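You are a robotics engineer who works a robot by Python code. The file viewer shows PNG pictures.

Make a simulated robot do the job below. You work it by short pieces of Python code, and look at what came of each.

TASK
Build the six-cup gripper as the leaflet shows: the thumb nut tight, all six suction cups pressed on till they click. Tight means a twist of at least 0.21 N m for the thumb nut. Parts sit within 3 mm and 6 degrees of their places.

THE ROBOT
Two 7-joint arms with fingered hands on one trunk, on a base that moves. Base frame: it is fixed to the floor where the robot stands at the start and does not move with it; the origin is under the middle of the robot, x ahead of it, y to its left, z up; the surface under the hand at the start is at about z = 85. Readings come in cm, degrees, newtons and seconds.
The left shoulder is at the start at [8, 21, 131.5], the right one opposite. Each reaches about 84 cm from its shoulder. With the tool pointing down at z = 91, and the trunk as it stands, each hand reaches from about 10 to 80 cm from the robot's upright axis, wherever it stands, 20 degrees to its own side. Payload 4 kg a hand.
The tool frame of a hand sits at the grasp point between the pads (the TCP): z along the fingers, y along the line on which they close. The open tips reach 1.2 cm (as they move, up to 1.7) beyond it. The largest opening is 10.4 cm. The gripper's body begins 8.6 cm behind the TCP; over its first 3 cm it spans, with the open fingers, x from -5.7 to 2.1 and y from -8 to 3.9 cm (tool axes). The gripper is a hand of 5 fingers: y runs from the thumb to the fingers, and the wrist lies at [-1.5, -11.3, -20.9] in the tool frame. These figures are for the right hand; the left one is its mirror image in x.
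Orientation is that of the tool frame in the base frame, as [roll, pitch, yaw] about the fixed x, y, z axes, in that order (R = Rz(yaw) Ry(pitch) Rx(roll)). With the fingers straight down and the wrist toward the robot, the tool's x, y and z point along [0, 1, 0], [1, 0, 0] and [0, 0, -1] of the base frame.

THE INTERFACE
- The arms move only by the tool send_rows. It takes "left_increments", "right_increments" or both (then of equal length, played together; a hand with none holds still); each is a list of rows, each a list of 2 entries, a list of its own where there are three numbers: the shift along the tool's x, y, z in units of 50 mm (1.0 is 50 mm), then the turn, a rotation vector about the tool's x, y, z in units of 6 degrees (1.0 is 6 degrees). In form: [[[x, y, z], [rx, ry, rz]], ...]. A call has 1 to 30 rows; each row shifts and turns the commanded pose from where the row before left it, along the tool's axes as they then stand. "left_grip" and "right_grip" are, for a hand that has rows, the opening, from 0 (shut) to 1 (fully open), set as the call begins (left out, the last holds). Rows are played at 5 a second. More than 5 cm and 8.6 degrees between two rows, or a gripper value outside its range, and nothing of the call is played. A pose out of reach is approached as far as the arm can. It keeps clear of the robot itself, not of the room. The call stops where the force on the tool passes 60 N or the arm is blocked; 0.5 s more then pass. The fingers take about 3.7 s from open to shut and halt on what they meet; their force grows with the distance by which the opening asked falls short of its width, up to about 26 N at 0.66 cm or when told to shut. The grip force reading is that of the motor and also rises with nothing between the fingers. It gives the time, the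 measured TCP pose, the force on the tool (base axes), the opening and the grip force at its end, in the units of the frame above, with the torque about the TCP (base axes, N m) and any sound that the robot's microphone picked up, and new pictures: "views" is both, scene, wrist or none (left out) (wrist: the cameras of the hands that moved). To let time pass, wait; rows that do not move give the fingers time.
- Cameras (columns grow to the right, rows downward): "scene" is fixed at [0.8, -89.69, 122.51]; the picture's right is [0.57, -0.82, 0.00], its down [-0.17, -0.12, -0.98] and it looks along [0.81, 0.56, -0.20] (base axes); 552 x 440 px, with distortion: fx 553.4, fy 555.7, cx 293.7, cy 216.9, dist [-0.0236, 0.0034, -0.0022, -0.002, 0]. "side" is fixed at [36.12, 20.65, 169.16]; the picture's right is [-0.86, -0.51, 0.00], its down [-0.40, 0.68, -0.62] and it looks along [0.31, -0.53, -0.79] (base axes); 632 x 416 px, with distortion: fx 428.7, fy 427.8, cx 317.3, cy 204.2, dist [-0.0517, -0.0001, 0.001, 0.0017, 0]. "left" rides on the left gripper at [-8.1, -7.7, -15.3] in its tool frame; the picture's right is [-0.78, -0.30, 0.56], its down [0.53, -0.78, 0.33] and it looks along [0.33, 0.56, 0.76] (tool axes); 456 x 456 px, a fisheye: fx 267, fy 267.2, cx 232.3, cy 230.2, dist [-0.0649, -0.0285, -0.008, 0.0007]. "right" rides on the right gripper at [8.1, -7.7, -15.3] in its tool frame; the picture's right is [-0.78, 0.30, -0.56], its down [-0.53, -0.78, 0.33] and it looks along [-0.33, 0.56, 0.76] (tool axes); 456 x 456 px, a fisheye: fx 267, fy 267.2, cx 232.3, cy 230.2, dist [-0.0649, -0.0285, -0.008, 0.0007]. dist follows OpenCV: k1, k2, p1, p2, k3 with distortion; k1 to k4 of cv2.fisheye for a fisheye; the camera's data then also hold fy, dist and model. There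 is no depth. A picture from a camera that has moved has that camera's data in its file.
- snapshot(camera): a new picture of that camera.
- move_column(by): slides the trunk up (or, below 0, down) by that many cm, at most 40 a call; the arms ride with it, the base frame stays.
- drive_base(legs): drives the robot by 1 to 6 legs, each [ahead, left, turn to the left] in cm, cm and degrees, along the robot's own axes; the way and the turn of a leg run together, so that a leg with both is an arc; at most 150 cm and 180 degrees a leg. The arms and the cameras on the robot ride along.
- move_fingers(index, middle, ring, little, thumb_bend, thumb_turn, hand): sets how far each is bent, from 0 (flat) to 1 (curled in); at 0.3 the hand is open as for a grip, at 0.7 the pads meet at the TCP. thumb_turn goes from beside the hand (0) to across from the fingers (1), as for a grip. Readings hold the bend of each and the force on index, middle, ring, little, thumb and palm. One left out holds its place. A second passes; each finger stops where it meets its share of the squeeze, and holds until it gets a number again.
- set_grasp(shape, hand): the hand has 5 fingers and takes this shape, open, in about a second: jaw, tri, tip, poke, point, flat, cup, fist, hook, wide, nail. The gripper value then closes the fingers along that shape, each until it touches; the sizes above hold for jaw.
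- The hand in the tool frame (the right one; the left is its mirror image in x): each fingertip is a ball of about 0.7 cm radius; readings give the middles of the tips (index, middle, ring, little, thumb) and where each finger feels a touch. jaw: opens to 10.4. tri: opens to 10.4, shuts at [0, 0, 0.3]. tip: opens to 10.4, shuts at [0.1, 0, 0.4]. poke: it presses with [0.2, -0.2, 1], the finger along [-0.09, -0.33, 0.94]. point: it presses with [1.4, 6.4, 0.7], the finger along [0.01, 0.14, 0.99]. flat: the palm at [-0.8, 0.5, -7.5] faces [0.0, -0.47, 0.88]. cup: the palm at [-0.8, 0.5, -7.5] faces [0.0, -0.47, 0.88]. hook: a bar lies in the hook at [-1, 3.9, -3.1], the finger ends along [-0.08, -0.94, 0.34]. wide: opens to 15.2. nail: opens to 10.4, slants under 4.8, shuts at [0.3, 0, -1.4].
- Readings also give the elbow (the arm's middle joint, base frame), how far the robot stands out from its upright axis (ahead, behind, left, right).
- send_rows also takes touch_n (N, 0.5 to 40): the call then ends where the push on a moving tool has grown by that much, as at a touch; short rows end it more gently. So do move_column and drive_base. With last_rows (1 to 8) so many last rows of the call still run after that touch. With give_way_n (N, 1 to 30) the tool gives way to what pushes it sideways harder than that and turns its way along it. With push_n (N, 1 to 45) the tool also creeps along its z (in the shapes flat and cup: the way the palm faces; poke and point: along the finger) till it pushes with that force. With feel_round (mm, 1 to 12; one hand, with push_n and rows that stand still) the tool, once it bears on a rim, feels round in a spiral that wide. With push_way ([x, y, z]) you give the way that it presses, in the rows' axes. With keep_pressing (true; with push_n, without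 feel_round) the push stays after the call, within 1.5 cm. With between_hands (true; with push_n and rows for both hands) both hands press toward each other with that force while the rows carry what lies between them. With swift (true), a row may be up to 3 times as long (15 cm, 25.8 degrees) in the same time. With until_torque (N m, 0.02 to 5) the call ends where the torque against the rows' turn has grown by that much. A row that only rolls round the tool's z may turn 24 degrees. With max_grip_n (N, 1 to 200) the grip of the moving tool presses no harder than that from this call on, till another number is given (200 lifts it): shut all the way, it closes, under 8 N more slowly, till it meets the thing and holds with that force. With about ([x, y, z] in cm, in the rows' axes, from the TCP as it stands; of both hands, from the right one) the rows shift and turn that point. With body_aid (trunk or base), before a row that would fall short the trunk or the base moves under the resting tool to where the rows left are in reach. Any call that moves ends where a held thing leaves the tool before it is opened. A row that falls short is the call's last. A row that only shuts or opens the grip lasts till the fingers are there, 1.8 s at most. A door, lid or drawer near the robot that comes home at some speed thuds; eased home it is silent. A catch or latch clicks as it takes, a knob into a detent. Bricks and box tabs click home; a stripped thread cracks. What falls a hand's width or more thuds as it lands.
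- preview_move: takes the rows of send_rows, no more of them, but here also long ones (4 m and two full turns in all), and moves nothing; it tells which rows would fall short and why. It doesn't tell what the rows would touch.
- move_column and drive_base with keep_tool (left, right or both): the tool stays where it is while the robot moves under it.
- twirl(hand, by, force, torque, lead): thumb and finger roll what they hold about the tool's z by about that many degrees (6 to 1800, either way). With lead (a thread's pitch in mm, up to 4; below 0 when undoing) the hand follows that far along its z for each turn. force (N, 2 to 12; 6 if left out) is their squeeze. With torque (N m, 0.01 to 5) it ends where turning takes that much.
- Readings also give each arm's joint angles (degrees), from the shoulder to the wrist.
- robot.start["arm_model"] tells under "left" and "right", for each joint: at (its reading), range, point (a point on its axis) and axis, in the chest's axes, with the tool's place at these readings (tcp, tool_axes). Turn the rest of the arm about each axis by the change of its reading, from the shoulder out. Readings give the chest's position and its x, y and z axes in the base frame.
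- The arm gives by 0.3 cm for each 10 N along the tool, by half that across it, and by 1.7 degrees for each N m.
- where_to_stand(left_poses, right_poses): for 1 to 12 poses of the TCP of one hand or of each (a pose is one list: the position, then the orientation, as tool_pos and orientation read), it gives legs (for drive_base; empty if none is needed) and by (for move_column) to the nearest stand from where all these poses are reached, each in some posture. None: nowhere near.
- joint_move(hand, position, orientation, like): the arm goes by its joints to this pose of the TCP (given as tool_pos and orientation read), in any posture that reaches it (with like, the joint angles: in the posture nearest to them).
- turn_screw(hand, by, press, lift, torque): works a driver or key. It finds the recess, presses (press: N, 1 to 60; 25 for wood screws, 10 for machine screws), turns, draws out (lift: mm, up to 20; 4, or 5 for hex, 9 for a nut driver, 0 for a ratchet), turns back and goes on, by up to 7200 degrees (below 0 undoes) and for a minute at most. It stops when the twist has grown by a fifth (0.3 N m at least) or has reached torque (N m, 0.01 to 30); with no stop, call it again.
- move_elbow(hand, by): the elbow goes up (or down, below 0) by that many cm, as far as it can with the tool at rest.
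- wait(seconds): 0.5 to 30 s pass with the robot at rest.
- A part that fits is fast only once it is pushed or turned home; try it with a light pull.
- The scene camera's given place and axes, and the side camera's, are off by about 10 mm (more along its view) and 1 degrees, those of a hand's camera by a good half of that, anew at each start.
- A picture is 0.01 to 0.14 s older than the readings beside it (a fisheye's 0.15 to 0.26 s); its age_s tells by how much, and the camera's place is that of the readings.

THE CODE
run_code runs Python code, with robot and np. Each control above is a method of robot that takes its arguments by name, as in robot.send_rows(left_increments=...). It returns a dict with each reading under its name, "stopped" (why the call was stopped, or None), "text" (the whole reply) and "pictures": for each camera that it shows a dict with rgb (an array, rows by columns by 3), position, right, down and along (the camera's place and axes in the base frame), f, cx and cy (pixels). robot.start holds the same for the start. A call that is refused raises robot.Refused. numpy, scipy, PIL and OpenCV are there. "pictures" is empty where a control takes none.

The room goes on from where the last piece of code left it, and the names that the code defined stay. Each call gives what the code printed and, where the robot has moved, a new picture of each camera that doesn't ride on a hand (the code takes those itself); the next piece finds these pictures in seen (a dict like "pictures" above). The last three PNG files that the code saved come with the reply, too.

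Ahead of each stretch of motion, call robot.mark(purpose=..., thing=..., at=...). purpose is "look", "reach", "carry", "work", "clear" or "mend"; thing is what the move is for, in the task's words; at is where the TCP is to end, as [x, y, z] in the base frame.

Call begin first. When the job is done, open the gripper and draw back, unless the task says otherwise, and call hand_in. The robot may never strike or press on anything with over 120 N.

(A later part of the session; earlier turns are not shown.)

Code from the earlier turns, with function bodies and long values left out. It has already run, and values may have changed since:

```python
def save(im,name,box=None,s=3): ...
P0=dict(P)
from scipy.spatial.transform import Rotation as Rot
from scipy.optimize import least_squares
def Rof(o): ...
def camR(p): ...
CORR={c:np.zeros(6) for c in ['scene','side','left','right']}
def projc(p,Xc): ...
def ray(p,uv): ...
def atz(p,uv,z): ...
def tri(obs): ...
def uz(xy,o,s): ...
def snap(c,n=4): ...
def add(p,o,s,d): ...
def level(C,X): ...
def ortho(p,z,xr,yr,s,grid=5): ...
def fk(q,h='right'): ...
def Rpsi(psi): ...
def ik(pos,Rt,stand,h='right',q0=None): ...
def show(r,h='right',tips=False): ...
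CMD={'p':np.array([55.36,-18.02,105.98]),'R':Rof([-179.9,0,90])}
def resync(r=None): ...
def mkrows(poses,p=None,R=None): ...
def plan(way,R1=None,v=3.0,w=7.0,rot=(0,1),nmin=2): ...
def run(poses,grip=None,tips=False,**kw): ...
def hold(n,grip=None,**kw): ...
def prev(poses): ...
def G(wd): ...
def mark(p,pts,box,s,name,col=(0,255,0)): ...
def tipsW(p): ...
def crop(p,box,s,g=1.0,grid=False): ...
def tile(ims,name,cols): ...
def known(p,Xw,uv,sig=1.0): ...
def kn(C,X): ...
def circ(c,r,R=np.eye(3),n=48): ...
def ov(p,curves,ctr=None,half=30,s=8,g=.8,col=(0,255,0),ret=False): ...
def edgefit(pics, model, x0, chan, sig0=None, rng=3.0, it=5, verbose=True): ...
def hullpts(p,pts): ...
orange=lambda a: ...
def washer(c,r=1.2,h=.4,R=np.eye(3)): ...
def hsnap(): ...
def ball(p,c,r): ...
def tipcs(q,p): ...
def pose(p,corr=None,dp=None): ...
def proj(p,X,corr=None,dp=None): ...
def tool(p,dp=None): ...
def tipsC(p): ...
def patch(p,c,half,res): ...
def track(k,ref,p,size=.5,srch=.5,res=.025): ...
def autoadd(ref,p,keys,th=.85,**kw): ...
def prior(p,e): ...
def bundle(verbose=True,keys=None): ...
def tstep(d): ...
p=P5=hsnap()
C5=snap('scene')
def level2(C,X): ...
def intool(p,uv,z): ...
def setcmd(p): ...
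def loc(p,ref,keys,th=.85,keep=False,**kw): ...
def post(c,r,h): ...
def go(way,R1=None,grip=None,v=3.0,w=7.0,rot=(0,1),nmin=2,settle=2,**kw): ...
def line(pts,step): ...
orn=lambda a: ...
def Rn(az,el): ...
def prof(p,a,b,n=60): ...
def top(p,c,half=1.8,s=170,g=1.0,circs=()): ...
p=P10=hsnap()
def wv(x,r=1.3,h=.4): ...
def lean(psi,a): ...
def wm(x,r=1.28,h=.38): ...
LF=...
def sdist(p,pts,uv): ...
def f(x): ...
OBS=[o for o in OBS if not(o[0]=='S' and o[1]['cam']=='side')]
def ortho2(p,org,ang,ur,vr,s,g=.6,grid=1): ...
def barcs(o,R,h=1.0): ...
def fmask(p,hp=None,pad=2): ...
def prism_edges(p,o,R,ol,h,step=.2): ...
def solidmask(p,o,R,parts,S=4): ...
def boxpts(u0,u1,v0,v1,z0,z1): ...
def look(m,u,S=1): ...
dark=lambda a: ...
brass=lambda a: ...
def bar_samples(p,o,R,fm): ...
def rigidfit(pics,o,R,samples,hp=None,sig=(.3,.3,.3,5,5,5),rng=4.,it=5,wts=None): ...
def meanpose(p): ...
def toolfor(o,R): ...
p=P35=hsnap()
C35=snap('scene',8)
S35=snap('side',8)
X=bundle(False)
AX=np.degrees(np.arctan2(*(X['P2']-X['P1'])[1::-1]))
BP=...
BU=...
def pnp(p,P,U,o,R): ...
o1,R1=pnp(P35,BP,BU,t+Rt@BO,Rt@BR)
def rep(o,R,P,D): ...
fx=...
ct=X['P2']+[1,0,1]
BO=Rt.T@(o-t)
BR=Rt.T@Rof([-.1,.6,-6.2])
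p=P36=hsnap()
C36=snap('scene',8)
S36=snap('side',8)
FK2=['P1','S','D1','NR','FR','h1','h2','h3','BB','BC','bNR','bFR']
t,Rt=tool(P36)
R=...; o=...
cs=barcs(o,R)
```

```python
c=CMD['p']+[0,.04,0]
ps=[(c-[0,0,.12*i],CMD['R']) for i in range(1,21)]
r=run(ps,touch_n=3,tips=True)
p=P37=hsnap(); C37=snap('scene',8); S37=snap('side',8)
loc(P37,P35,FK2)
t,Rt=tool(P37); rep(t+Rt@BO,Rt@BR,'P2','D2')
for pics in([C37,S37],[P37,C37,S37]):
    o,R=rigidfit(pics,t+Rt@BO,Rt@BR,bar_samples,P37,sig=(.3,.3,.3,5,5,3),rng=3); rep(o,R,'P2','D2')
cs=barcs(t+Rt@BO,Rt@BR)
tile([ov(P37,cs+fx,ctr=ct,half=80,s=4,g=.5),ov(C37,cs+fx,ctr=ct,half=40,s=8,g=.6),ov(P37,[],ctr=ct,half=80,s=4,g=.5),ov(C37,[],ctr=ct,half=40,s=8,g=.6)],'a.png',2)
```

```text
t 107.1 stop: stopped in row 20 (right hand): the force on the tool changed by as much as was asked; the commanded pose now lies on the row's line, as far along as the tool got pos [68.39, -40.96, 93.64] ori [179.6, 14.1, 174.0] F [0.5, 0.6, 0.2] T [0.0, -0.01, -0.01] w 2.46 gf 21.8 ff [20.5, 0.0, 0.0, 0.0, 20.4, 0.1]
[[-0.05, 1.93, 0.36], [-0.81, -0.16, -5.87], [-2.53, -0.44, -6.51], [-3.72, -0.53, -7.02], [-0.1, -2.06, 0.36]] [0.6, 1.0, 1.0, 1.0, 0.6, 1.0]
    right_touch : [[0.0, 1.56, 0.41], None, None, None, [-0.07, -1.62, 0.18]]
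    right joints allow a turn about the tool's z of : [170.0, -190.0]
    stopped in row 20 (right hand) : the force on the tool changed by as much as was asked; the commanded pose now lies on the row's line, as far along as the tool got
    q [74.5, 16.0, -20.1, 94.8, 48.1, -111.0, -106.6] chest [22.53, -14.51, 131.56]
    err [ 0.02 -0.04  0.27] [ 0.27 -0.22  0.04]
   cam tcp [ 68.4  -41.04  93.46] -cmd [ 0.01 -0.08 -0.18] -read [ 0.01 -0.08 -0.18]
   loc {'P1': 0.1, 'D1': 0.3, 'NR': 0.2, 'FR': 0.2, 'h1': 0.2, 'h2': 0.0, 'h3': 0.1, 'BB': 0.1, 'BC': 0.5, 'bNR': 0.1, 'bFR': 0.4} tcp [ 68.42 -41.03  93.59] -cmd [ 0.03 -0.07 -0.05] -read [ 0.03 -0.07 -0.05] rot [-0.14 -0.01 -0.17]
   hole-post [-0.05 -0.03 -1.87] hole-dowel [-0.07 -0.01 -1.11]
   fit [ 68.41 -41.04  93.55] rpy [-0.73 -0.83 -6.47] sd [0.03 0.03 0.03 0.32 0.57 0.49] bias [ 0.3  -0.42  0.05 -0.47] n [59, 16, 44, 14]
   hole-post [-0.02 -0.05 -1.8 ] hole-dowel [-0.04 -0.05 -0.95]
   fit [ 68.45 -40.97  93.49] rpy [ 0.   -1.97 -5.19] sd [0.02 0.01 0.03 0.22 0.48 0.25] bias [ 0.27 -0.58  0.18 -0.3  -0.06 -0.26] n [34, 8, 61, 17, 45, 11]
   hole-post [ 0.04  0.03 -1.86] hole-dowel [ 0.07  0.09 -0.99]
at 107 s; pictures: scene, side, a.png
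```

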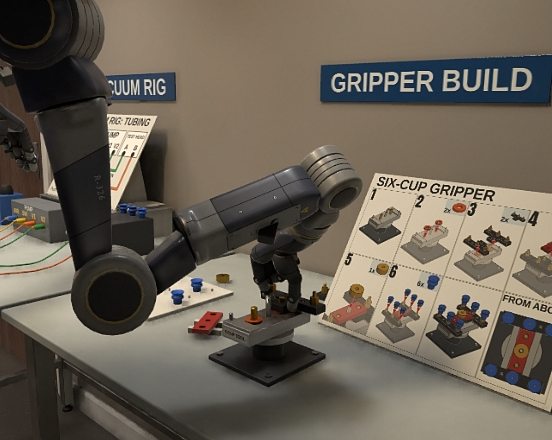

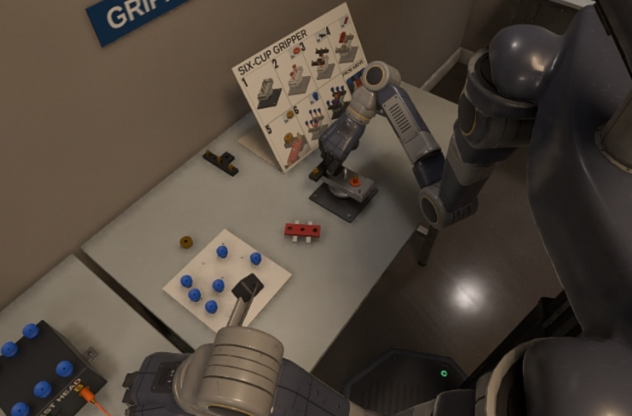

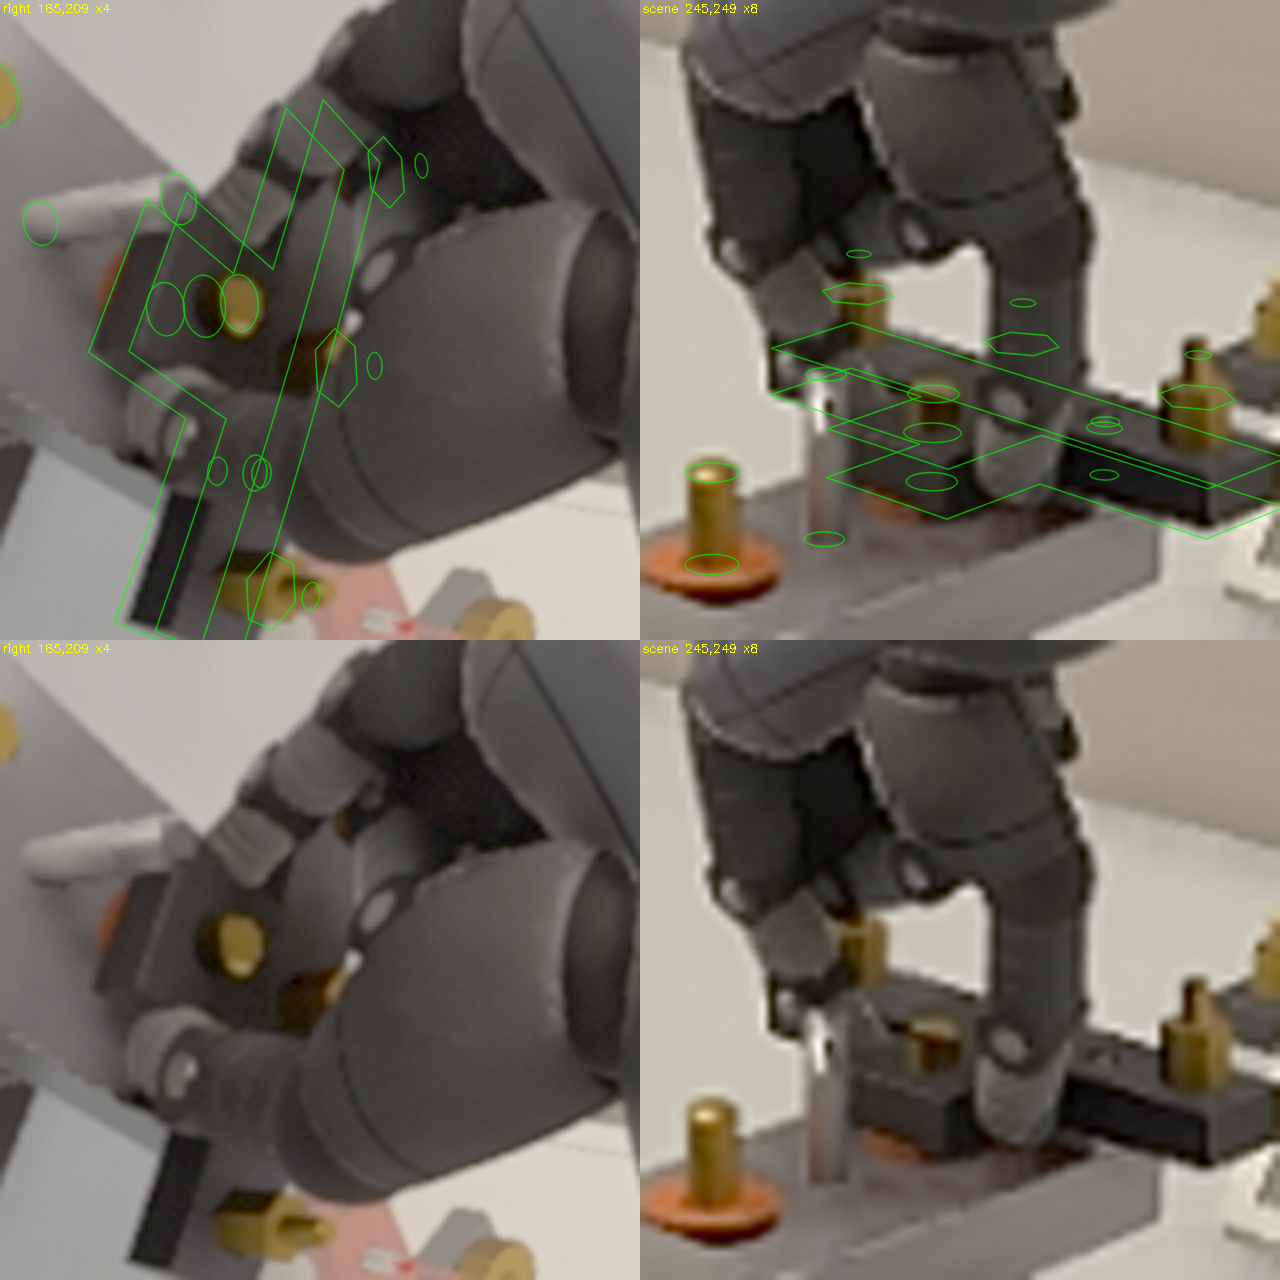

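```python
setcmd(P37)
robot.mark(purpose='clear',thing='first cup bar',at=[68.4,-41,97.5])
r=hold(2,grip=G(4.4))
p=P38=hsnap(); C38=snap('scene',8); S38=snap('side',8)
loc(P38,P35,FK2)
oA,RAf=rigidfit([C38,S38],np.r_[X['P2'][:2],93.5],Rof([0,0,AX]),bar_samples,P38,sig=(.3,.3,.3,5,5,3),rng=3); rep(oA,RAf,'P2','D2')
oB,RBf=rigidfit([P5,P10,P0['side']],np.r_[X['B_h'][:2],86.15],Rof([0,0,83.3]),bar_samples,None,sig=(.3,.3,.05,.1,.1,3),rng=3)
RB=lean(-6.7,10); gB=np.r_[oB[:2],85.85]+RBf@[.3,0,0]-RB@[0,-.03,.37]; print(gB)
c=CMD['p'].copy()
ps=plan([c+[0,.2,3.8],(76,-30,99),(93,-29,94),gB+[-.3,.6,4.2],gB+[0,0,2.0]],RB,v=3.0,w=8,rot=(.15,.75)); print(len(ps)); prev(ps+[(gB,RB)])
```

```text
t 108.8 stop: None pos [68.35, -40.94, 93.6] ori [179.6, 14.1, 174.1] F [0.0, -1.1, 0.0] T [0.01, -0.01, 0.0] w 4.36 gf 0.0 ff [0.1, 0.1, 0.1, 0.0, 0.1, 0.0]
    left_mean force : [-0.07, -0.03, -0.07]
    right_mean force : [0.15, -0.29, 0.03]
    right joints allow a turn about the tool's z of : [170.0, -190.0]
    q [74.5, 15.8, -20.1, 94.9, 48.1, -110.9, -106.7] chest [22.53, -14.51, 131.57]
    err [-0.07  0.09  0.01] [0.  0.  0.1]
   cam tcp [ 68.34 -40.98  93.41] -cmd [-0.08  0.05 -0.18] -read [-0.01 -0.04 -0.19]
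   loc {'P1': 0.3, 'D1': 0.5, 'NR': 0.3, 'FR': 0.1, 'h1': 0.1, 'h2': 0.0, 'h3': 0.1, 'BB': 0.2, 'bNR': 0.2, 'bFR': 0.2} tcp [ 68.37 -40.97  93.53] -cmd [-0.06  0.06 -0.06] -read [ 0.02 -0.03 -0.07] rot [-0.14 -0.01 -0.13]
   fit [ 68.42 -41.04  93.55] rpy [-0.67 -0.87 -6.28] sd [0.03 0.03 0.03 0.28 0.6  0.45] bias [ 0.29 -0.48  0.02 -0.55] n [51, 20, 38, 13]
   hole-post [-0.01 -0.06 -1.81] hole-dowel [-0.03 -0.05 -0.96]
   fit [ 99.29 -35.72  86.06] rpy [-0.    0.02 82.94] sd [0.03 0.01 0.02 0.1  0.09 0.1 ] bias [-0.04 -0.77 -0.04 -0.86 -0.04 -0.48] n [129, 33, 118, 33, 120, 37]
[ 99.37 -35.36  86.21]
26
every row is in reach
right fingertips at the last pose, as now bent (base frame): [[102.2, -35.6, 85.8], [98.9, -35.2, 91.1], [98.4, -36.6, 92.2], [98.3, -37.7, 93.0], [96.3, -34.9, 85.9]]
at 109 s; pictures: scene, side
```

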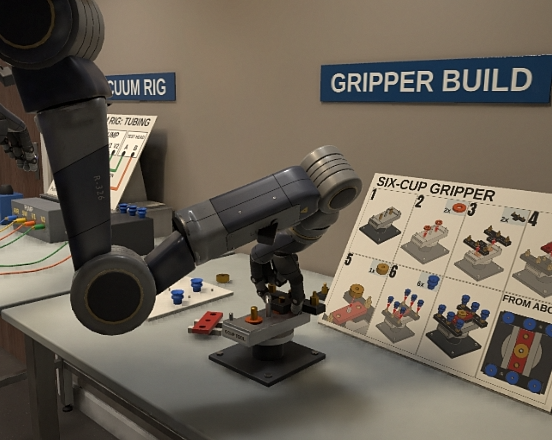

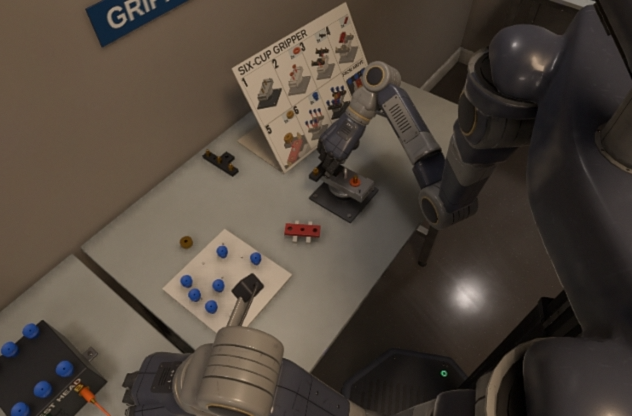

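```python
HS=[([0,2.9,.4],.8),([0,-3,.3],.9),([.3,4.8,-3],1.1),([0,-4.5,-4.6],1.4),([-1.2,3.5,-3.8],1.1),([-3,3.5,-4],1.1),([-4.7,3.2,-5],1.1),([-4.2,2.5,-8],1.6),([.6,2.5,-8],1.6),([-1.8,-2,-11],4),([-1.6,-5,-13.5],4),([-1.5,-8,-16.5],4.5),([-1.5,-11.3,-20.9],6),([8.1,-7.7,-16.5],3.2)]
ld=np.array([np.cos(np.radians(-101)),np.sin(np.radians(-101)),0])
LP=np.array([LF['bl']+(LF['tl']-LF['bl'])*a+ld*b for a in np.linspace(0,1,40) for b in np.arange(0,42,1.)])
def leafclear(ps):
    return np.round([min(np.linalg.norm(LP-(q+Q@np.array(c)),axis=1).min()-r for c,r in HS) for q,Q in ps],1)
cl=leafclear(ps+[(gB,RB)]); print(cl)
if cl.min()>1.5:
    robot.mark(purpose='reach',thing='second cup bar',at=gB.round(1).tolist())
    r=run(ps+[ps[-1]]*2,tips=True)
    p=P39=hsnap(); C39=snap('scene',8); S39=snap('side',8); meanpose(p)
    o39,R39=rigidfit([P39],oB,RBf,bar_samples,P39,sig=(.3,.3,.1,.2,.2,3),rng=5)
    t,Rt=tool(P39); print('tips in bar frame',[R39.T@(v-o39) for v in tipsC(P39).values()])
    tile([ov(P39,barcs(o39,R39),half=100,s=4,g=.55),crop(P39,(0,0,456,456),1.5)],'a.png',2)
```

```text
[14.7 15.2 15.8 16.3 16.6 16.4 15.9 15.5 15.1 14.6 13.4 11.9 10.2  8.8  7.8  7.5  7.7  8.   7.4  6.2  5.   4.3  3.6  3.4  3.2  3.2  3.2]
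t 114.8 stop: None pos [99.31, -35.26, 88.22] ori [-180.0, 10.2, 83.6] F [-0.2, -0.5, 0.1] T [-0.01, -0.02, 0.01] w 4.36 gf 0.1 ff [0.0, 0.0, 0.0, 0.0, 0.0, 0.0]
[[0.01, 2.95, 0.41], [-0.93, -0.36, -4.79], [-2.47, -0.65, -5.53], [-3.61, -0.77, -6.23], [0.0, -3.04, 0.26]] [0.52, 0.93, 0.95, 0.96, 0.53, 1.0]
    left_mean force : [-0.09, 0.17, -0.23]
    right_mean force : [-0.21, -0.25, -0.12]
    right joints allow a turn about the tool's z of : [40.0, -50.0]
    q [28.0, 49.3, -23.0, 36.4, -2.7, -49.8, 16.8] chest [22.65, -14.56, 131.64]
    err [-0.06  0.1   0.01] [-0.2   0.02  0.3 ]
   cam tcp [ 99.42 -35.36  88.19] -cmd [ 0.05 -0.   -0.03] -read [ 0.11 -0.1  -0.03]
   fit [ 99.37 -35.76  86.14] rpy [ 0.26  0.09 83.02] sd [0.01 0.02 0.04 0.18 0.17 0.11] bias [ 0.47 -0.61] n [113, 37]
tips in bar frame [array([ 0.4 , -2.91,  1.63]), array([0.35, 3.08, 1.75])]
at 115 s; pictures: scene, side, a.png
```

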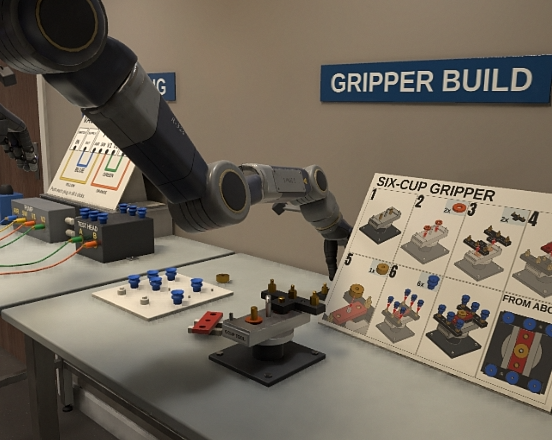

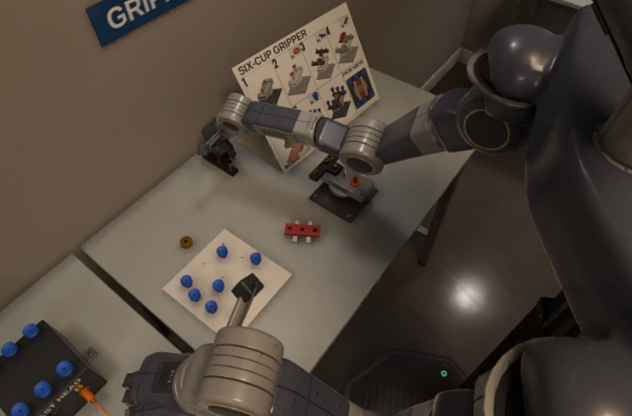

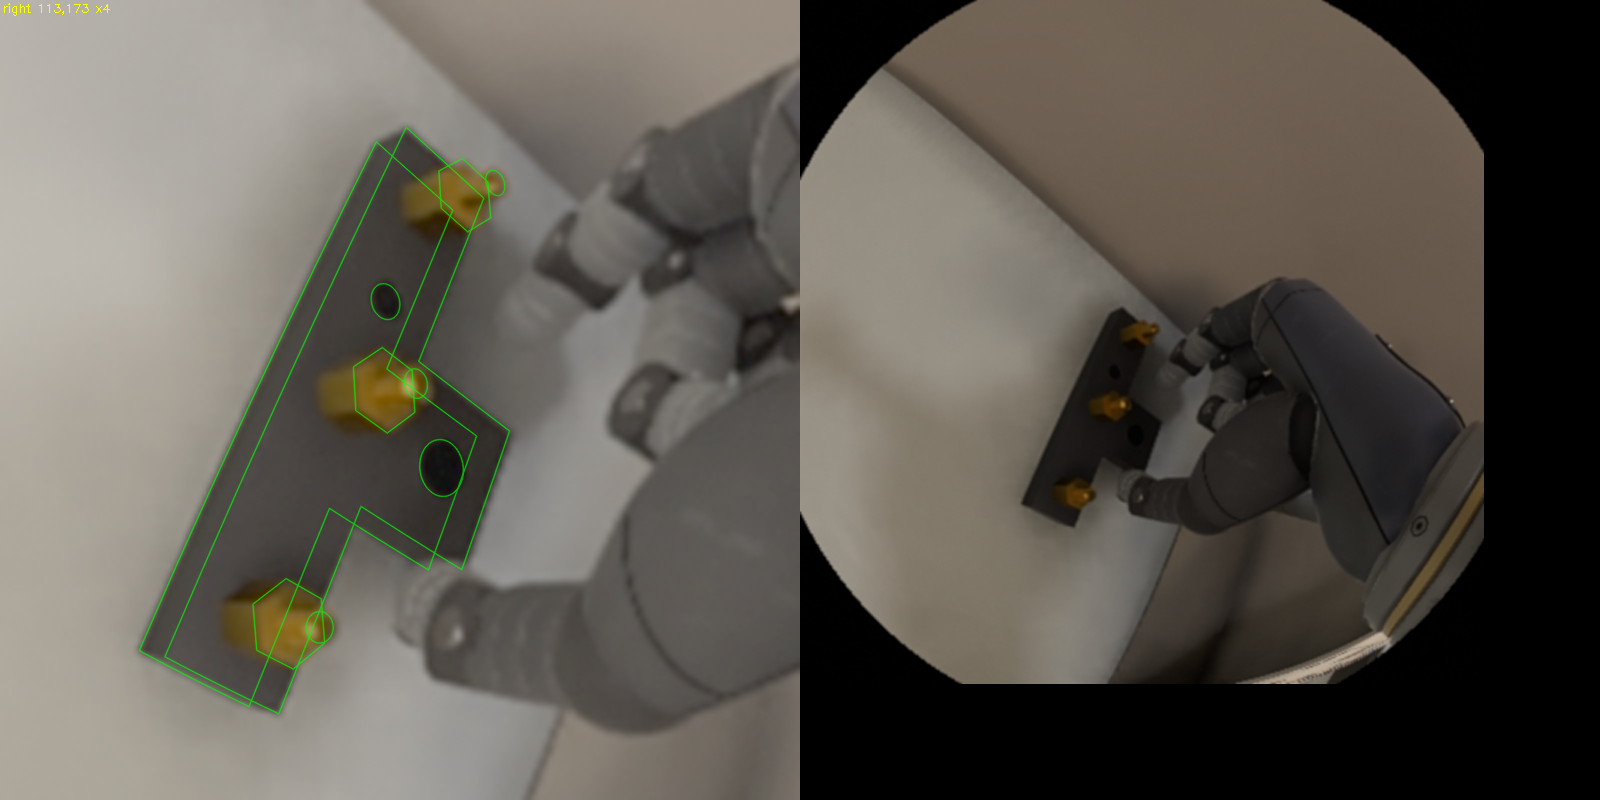

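```python
setcmd(P39)
RB=Rof([0,0,-.5])@CMD['R']; c=CMD['p']+R39@[-.15,-.05,0]
ps=[(c-[0,0,d],RB) for d in(.45,.95,1.4,1.65,1.8,1.9,2.0,2.1,2.2,2.3,2.4)]
r=run(ps,touch_n=2.5)
r=hold(5,grip=0,max_grip_n=22,tips=True)
p=P40=hsnap(); meanpose(p)
o40,R40=rigidfit([P40],o39,R39,bar_samples,P40,sig=(.3,.3,.3,2,2,3))
print('tips in bar frame',[R40.T@(v-o40) for v in tipsC(P40).values()])
t,Rt=tool(P40); BO=Rt.T@(o40-t); BR=Rt.T@R40; print(BO)
tile([ov(P40,barcs(o40,R40),half=100,s=4,g=.55)],'a.png',1)
```

```text
t 117.2 stop: stopped in row 9 (right hand): the force on the tool changed by as much as was asked; the commanded pose now lies on the row's line, as far along as the tool got pos [99.35, -35.22, 86.36] ori [179.9, 10.1, 83.2] F [-0.3, -1.4, 0.4] T [0.0, -0.02, 0.01] w 4.36 gf 0.1 ff [0.8, 0.1, 0.0, 0.0, 0.1, 0.1]
    right_touch : [[0.3, 3.24, 1.19], None, None, None, None]
    right joints allow a turn about the tool's z of : [40.0, -40.0]
    stopped in row 9 (right hand) : the force on the tool changed by as much as was asked; the commanded pose now lies on the row's line, as far along as the tool got
    q [27.1, 49.8, -22.9, 31.6, -3.7, -46.0, 18.7] chest [22.63, -14.56, 131.64]
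    err [-0.07  0.26  0.6 ] [-0.11 -0.09  0.42]
t 119.3 stop: None pos [99.3, -35.47, 86.26] ori [179.9, 10.1, 83.1] F [-0.3, -0.1, 1.2] T [-0.01, -0.1, -0.02] w 2.45 gf 22.0 ff [22.0, 0.1, 0.0, 0.0, 19.8, 0.0]
[[0.15, 1.94, 0.41], [-0.85, -0.28, -5.79], [-2.55, -0.61, -6.39], [-3.71, -0.74, -6.89], [-0.05, -2.21, 0.33]] [0.61, 1.0, 1.0, 1.0, 0.59, 1.0]
    left_mean force : [-0.09, -0.14, 0.23]
    right_mean force : [0.18, -0.35, 1.27]
    right_touch : [[0.21, 1.62, 0.48], None, None, None, [0.04, -1.67, 0.28]]
    right joints allow a turn about the tool's z of : [40.0, -40.0]
    q [27.2, 49.6, -22.9, 32.1, -3.8, -46.1, 18.7] chest [22.61, -14.57, 131.64]
    err [-0.05 -0.25 -0.1 ] [ 0.  -0.  -0.1]
   cam tcp [ 99.39 -35.42  86.29] -cmd [ 0.04 -0.2  -0.07] -read [0.09 0.05 0.03]
   fit [ 99.32 -35.61  86.28] rpy [ 0.98  0.99 85.71] sd [0.02 0.03 0.04 0.3  0.26 0.17] bias [ 0.4  -0.64] n [92, 35]
tips in bar frame [array([ 0.24, -1.98, -0.41]), array([ 0.24,  2.18, -0.38])]
[-0.25 -0.02  0.02]
at 119 s; pictures: scene, side, a.png
```

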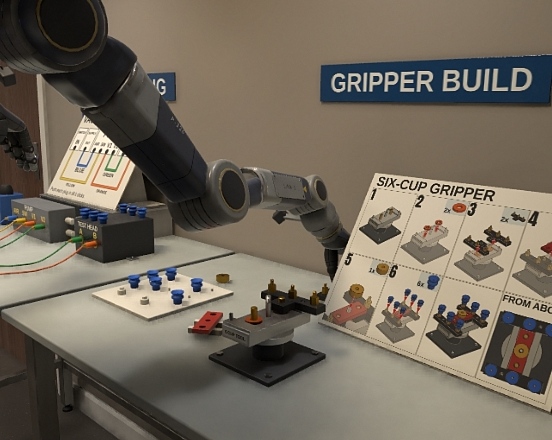

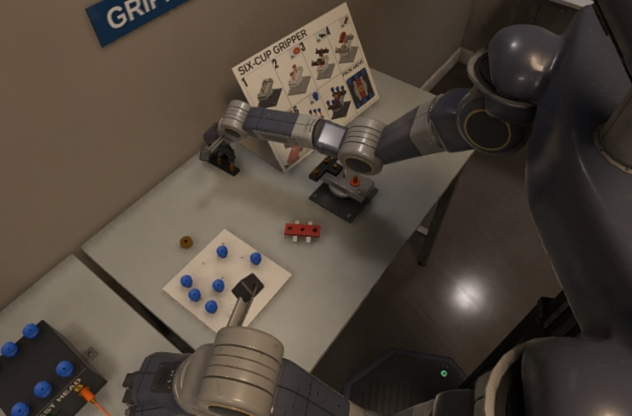

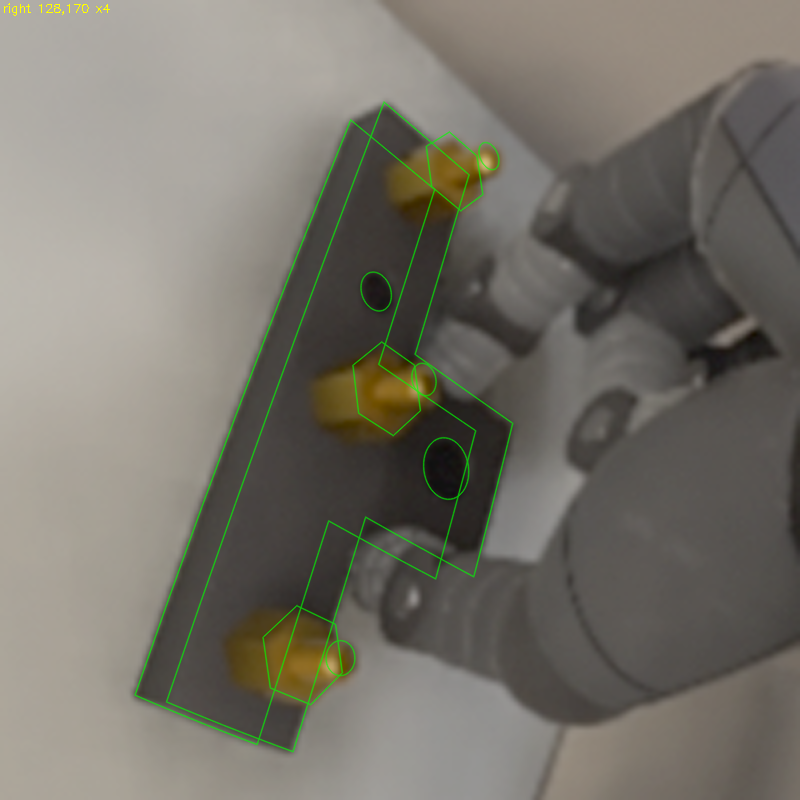

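```python
setcmd(P40)
robot.mark(purpose='carry',thing='second cup bar',at=[62.2,-40.3,93.6])
c=CMD['p'].copy()
r=go([c+[0,.3,2.2],(96,-30.5,93)],v=1.8,tips=True)
p=P41=hsnap(); meanpose(p); t,Rt=tool(p)
o,R=rigidfit([P41],t+Rt@BO,Rt@BR@Rof([0,3,0]),bar_samples,P41,sig=(.3,.3,.3,5,5,3),rng=6)
BO=Rt.T@(o-t); BR=Rt.T@R; print(BO)
tile([ov(P41,barcs(o,R),half=100,s=4,g=.55)],'a.png',1)
tg,Q=toolfor(np.r_[X['P1'][:2],96.1],Rof([0,0,AX+180]))
ps=plan([(82,-26,98),(65,-33,99),tg+[0,.3,1.3],tg],Q,v=2.8,rot=(0.2,.85)); print(len(ps),leafclear(ps).min()); prev(ps+[(tg-[0,0,2.6],Q)])
```

```text
t 121.4 stop: None pos [95.97, -30.49, 93.1] ori [-179.9, 10.2, 83.2] F [0.4, -0.4, -0.6] T [-0.05, 0.01, -0.03] w 2.44 gf 21.8 ff [20.3, 0.1, 0.1, 0.0, 20.3, 0.0]
[[0.15, 1.94, 0.41], [-0.93, -0.12, -5.83], [-2.43, -0.39, -6.61], [-3.74, -0.53, -7.04], [0.22, -2.06, 0.26]] [0.6, 1.0, 1.0, 1.0, 0.6, 1.0]
    left_mean force : [-0.1, -0.02, 0.57]
    right_mean force : [-0.27, 0.06, -1.3]
    right_touch : [[0.21, 1.47, 0.43], None, None, None, [0.25, -1.71, 0.28]]
    right joints allow a turn about the tool's z of : [60.0, -80.0]
    q [26.1, 43.5, -23.3, 56.2, -6.1, -65.3, 20.3] chest [22.66, -14.55, 131.64]
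    err [-0.03  0.01  0.1 ] [-0.08  0.21 -0.04]
   cam tcp [ 96.07 -30.55  93.12] -cmd [ 0.07 -0.05  0.12] -read [ 0.1  -0.06  0.02]
   fit [ 95.95 -30.52  93.06] rpy [ 0.48  4.36 81.56] sd [0.01 0.02 0.03 0.31 0.26 0.15] bias [ 0.16 -0.59] n [106, 35]
[-0.02 -0.09 -0.03]
25 7.1
every row is in reach
right fingertips at the last pose, as now bent (base frame): [[62.4, -38.2, 93.0], [62.6, -40.4, 99.4], [64.1, -40.7, 100.3], [65.3, -40.9, 100.8], [61.9, -42.2, 93.1]]
at 121 s; pictures: scene, side, a.png
```

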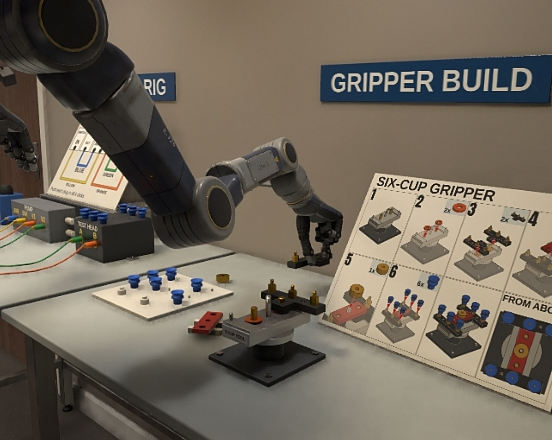

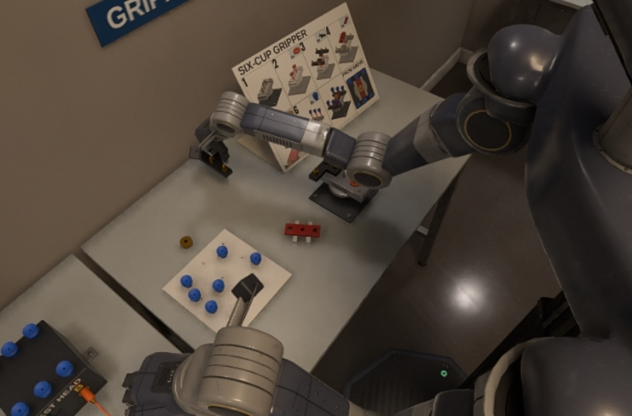

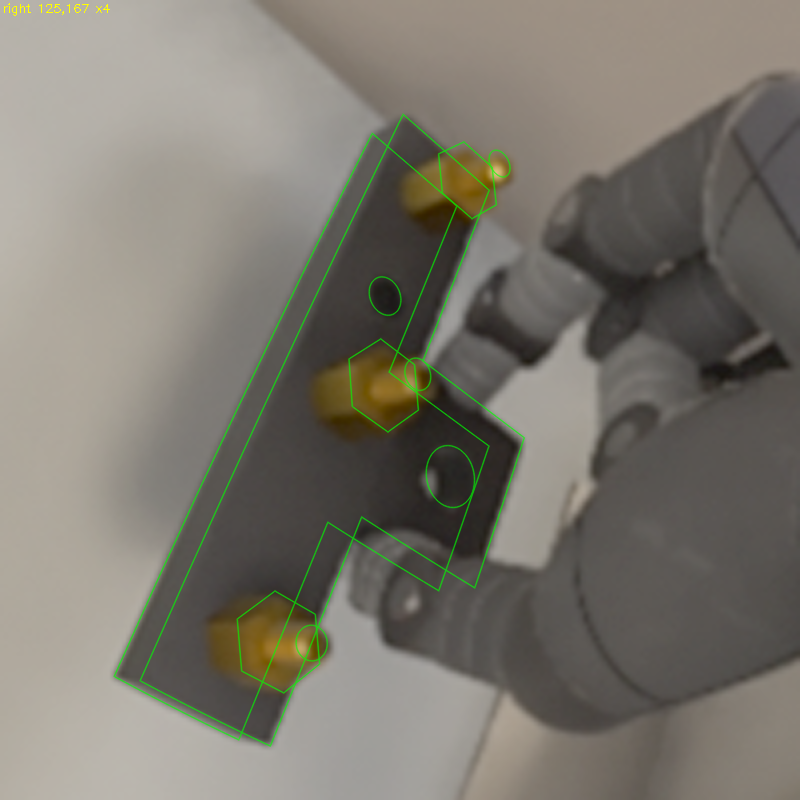

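```python
r=run(ps+[ps[-1]]*3,tips=True)
p=P42=hsnap(); C42=snap('scene',8); S42=snap('side',8)
loc(P42,P35,['NR','FR','h1','h2','h3','BB','BC','BA','bNR','bFR'],th=.8)
t,Rt=tool(P42); rep(t+Rt@BO,Rt@BR,'P1','D1')
for pics in([P42],[C42,S42],[P42,C42,S42]):
    o,R=rigidfit(pics,t+Rt@BO,Rt@BR,bar_samples,P42,sig=(.3,.3,.3,3,3,3),rng=3); rep(o,R,'P1','D1')
cs=barcs(o,R); ct=X['P1']+[-1,0,1]
tile([ov(P42,cs+fx,ctr=ct,half=106,s=3,g=.5),ov(C42,cs+fx,ctr=ct,half=40,s=8,g=.6),ov(S42,cs+fx,ctr=ct,half=32,s=10,g=.6),crop(P42,(0,0,456,456),1.4,.7)],'a.png',2)
```

```text
t 127.5 stop: None pos [62.43, -40.2, 95.96] ori [179.5, 5.7, 175.0] F [-0.3, -0.8, -1.1] T [0.0, -0.04, -0.03] w 2.39 gf 22.3 ff [21.4, 0.0, 0.0, 0.1, 21.5, 0.0]
[[0.15, 1.94, 0.41], [-0.93, -0.12, -5.83], [-2.43, -0.39, -6.61], [-3.74, -0.53, -7.04], [0.07, -2.09, 0.37]] [0.6, 1.0, 1.0, 1.0, 0.59, 1.0]
    left_mean force : [0.06, -0.05, 0.17]
    right_mean force : [-0.1, -0.16, -1.46]
    right_touch : [[0.19, 1.53, 0.38], None, None, None, [0.23, -1.64, 0.32]]
    right joints allow a turn about the tool's z of : [180.0, -170.0]
    q [106.3, 20.9, -56.3, 102.8, 60.6, -115.4, -93.1] chest [22.53, -14.62, 131.59]
    err [-0.01  0.05 -0.11] [ 0.05  0.2  -0.23]
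   cam tcp [ 62.47 -40.11  96.01] -cmd [ 0.03  0.14 -0.06] -read [0.04 0.09 0.05]
   loc {'NR': 0.3, 'FR': 0.2, 'BB': 0.1, 'BA': 0.2, 'bNR': 0.9, 'bFR': 0.4} tcp [ 62.5  -40.18  95.98] -cmd [ 0.06  0.07 -0.09] -read [0.07 0.02 0.02] rot [-0.07 -0.03 -0.2 ]
   hole-post [0.06 0.07 0.66] hole-dowel [0.07 0.08 1.44]
   fit [ 62.72 -40.07  95.63] rpy [ -0.08  -3.23 175.87] sd [0.02 0.02 0.05 0.31 0.51 0.18] bias [ 0.45 -0.73] n [75, 33]
   hole-post [0.21 0.28 0.27] hole-dowel [0.13 0.18 1.2 ]
   fit [ 62.59 -40.26  95.94] rpy [ -0.13  -0.58 175.94] sd [0.02 0.02 0.02 0.16 0.51 0.22] bias [ 0.47 -0.58 -0.07 -0.32] n [77, 19, 67, 34]
   hole-post [0.13 0.08 0.58] hole-dowel [ 0.04 -0.02  1.39]
   fit [ 62.59 -40.17  95.95] rpy [ -0.06  -0.05 175.78] sd [0.01 0.01 0.02 0.14 0.32 0.12] bias [ 0.18 -0.59  0.42 -0.5  -0.12 -0.37] n [86, 28, 79, 17, 66, 36]
   hole-post [0.14 0.17 0.6 ] hole-dowel [0.06 0.07 1.38]
at 128 s; pictures: scene, side, a.png
```

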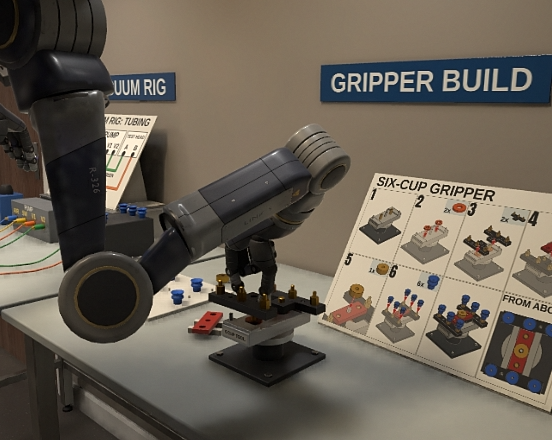

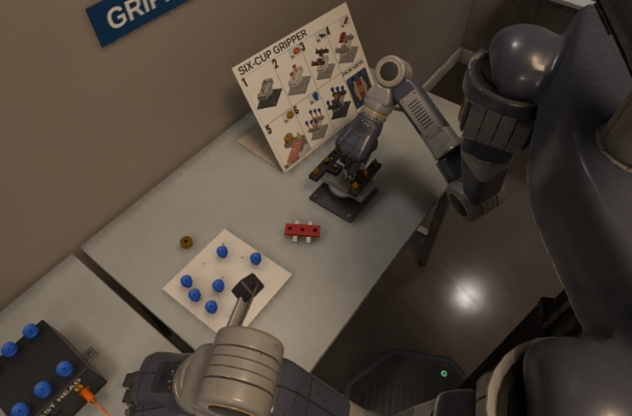

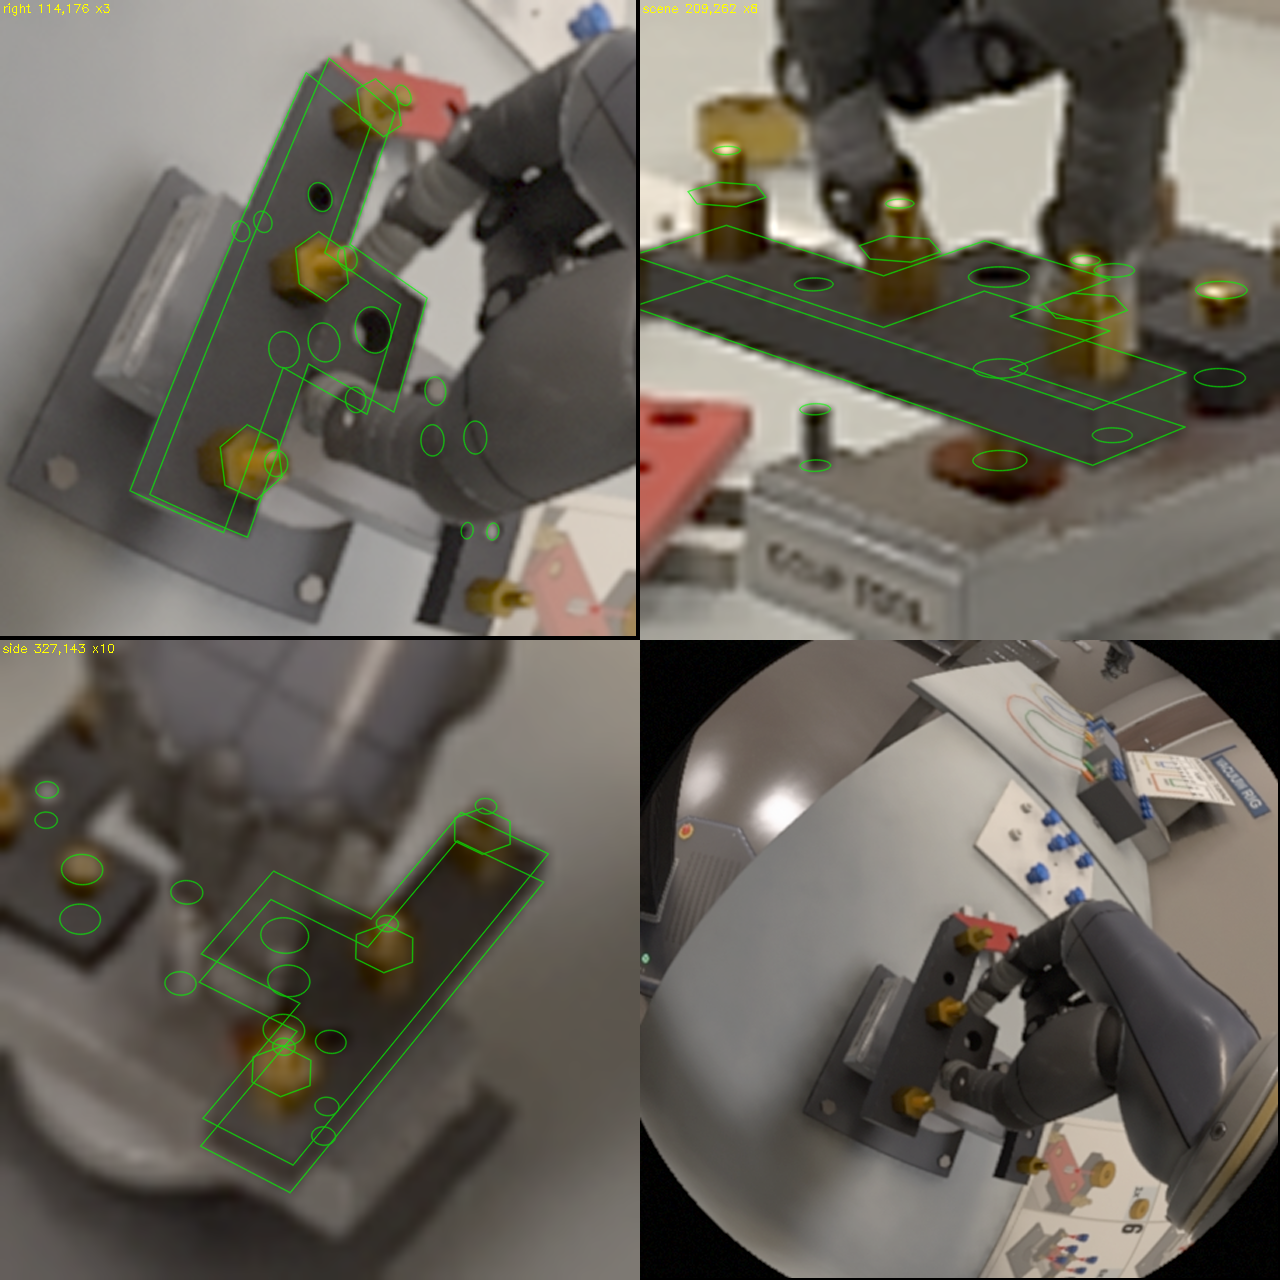

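```python
setcmd(P42); t,Rt=tool(P42); o=o+[0,-.04,0]; BO=Rt.T@(o-t); BR=Rt.T@R
def corr_to(o,R,o2,R2):
    Q=R2@R.T; return np.array(o2)+Q@(CMD['p']-o), Q@CMD['R']
tg,Q=corr_to(o,R,np.r_[X['P1'][:2],95.62],Rof([0,0,AX+180]))
r=go([tg],Q,v=.3,settle=3)
p=P43=hsnap(); C43=snap('scene',8); S43=snap('side',8)
loc(P43,P35,['NR','FR','BB','BA','bNR','bFR'],th=.8)
t,Rt=tool(P43); rep(t+Rt@BO,Rt@BR,'P1','D1')
for pics in([C43,S43],[P43,C43,S43]):
    o,R=rigidfit(pics,t+Rt@BO,Rt@BR,bar_samples,P43,sig=(.3,.3,.3,3,3,3),rng=3); rep(o,R,'P1','D1')
cs=barcs(o,R)
tile([ov(P43,cs+fx,ctr=ct,half=106,s=3,g=.5),ov(C43,cs+fx,ctr=ct,half=40,s=8,g=.6)],'a.png',2)
```

```text
t 128.8 stop: None pos [62.41, -40.29, 95.73] ori [179.5, 5.7, 172.8] F [-0.7, 0.1, -1.1] T [-0.02, -0.08, 0.0] w 2.36 gf 21.9 ff [20.8, 0.1, 0.0, 0.0, 20.7, 0.0]
    left_mean force : [0.09, -0.02, 0.02]
    right_mean force : [0.05, -0.13, -1.31]
    right_touch : [[0.24, 1.49, 0.37], None, None, None, [0.21, -1.64, 0.28]]
    right joints allow a turn about the tool's z of : [180.0, -170.0]
    q [107.5, 19.4, -56.1, 103.4, 59.2, -115.0, -92.7] chest [22.53, -14.62, 131.59]
    err [0.06 0.01 0.08] [ 0.13  0.25 -0.35]
   cam tcp [ 62.3  -40.37  95.65] -cmd [-0.05 -0.07 -0.  ] -read [-0.11 -0.08 -0.08]
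   loc {'NR': 0.3, 'FR': 0.1, 'BB': 0.1, 'BA': 0.3, 'bNR': 0.6, 'bFR': 0.1} tcp [ 62.41 -40.29  95.65] -cmd [0.06 0.02 0.  ] -read [ 0.    0.   -0.08] rot [-0.06 -0.02 -0.24]
   hole-post [0.06 0.02 0.27] hole-dowel [0.06 0.02 1.05]
   fit [ 62.41 -40.33  95.63] rpy [ -0.75  -1.01 172.03] sd [0.02 0.02 0.02 0.16 0.55 0.23] bias [ 0.39 -0.57 -0.12 -0.48] n [77, 21, 58, 34]
   hole-post [-0.05  0.02  0.28] hole-dowel [0.02 0.08 1.13]
   fit [ 62.42 -40.36  95.66] rpy [ -0.58  -0.32 171.72] sd [0.01 0.01 0.02 0.14 0.29 0.1 ] bias [ 0.22 -0.57  0.35 -0.66 -0.07 -0.47] n [80, 28, 77, 22, 57, 35]
   hole-post [-0.03 -0.01  0.3 ] hole-dowel [0.06 0.07 1.12]
at 129 s; pictures: scene, side, a.png
```

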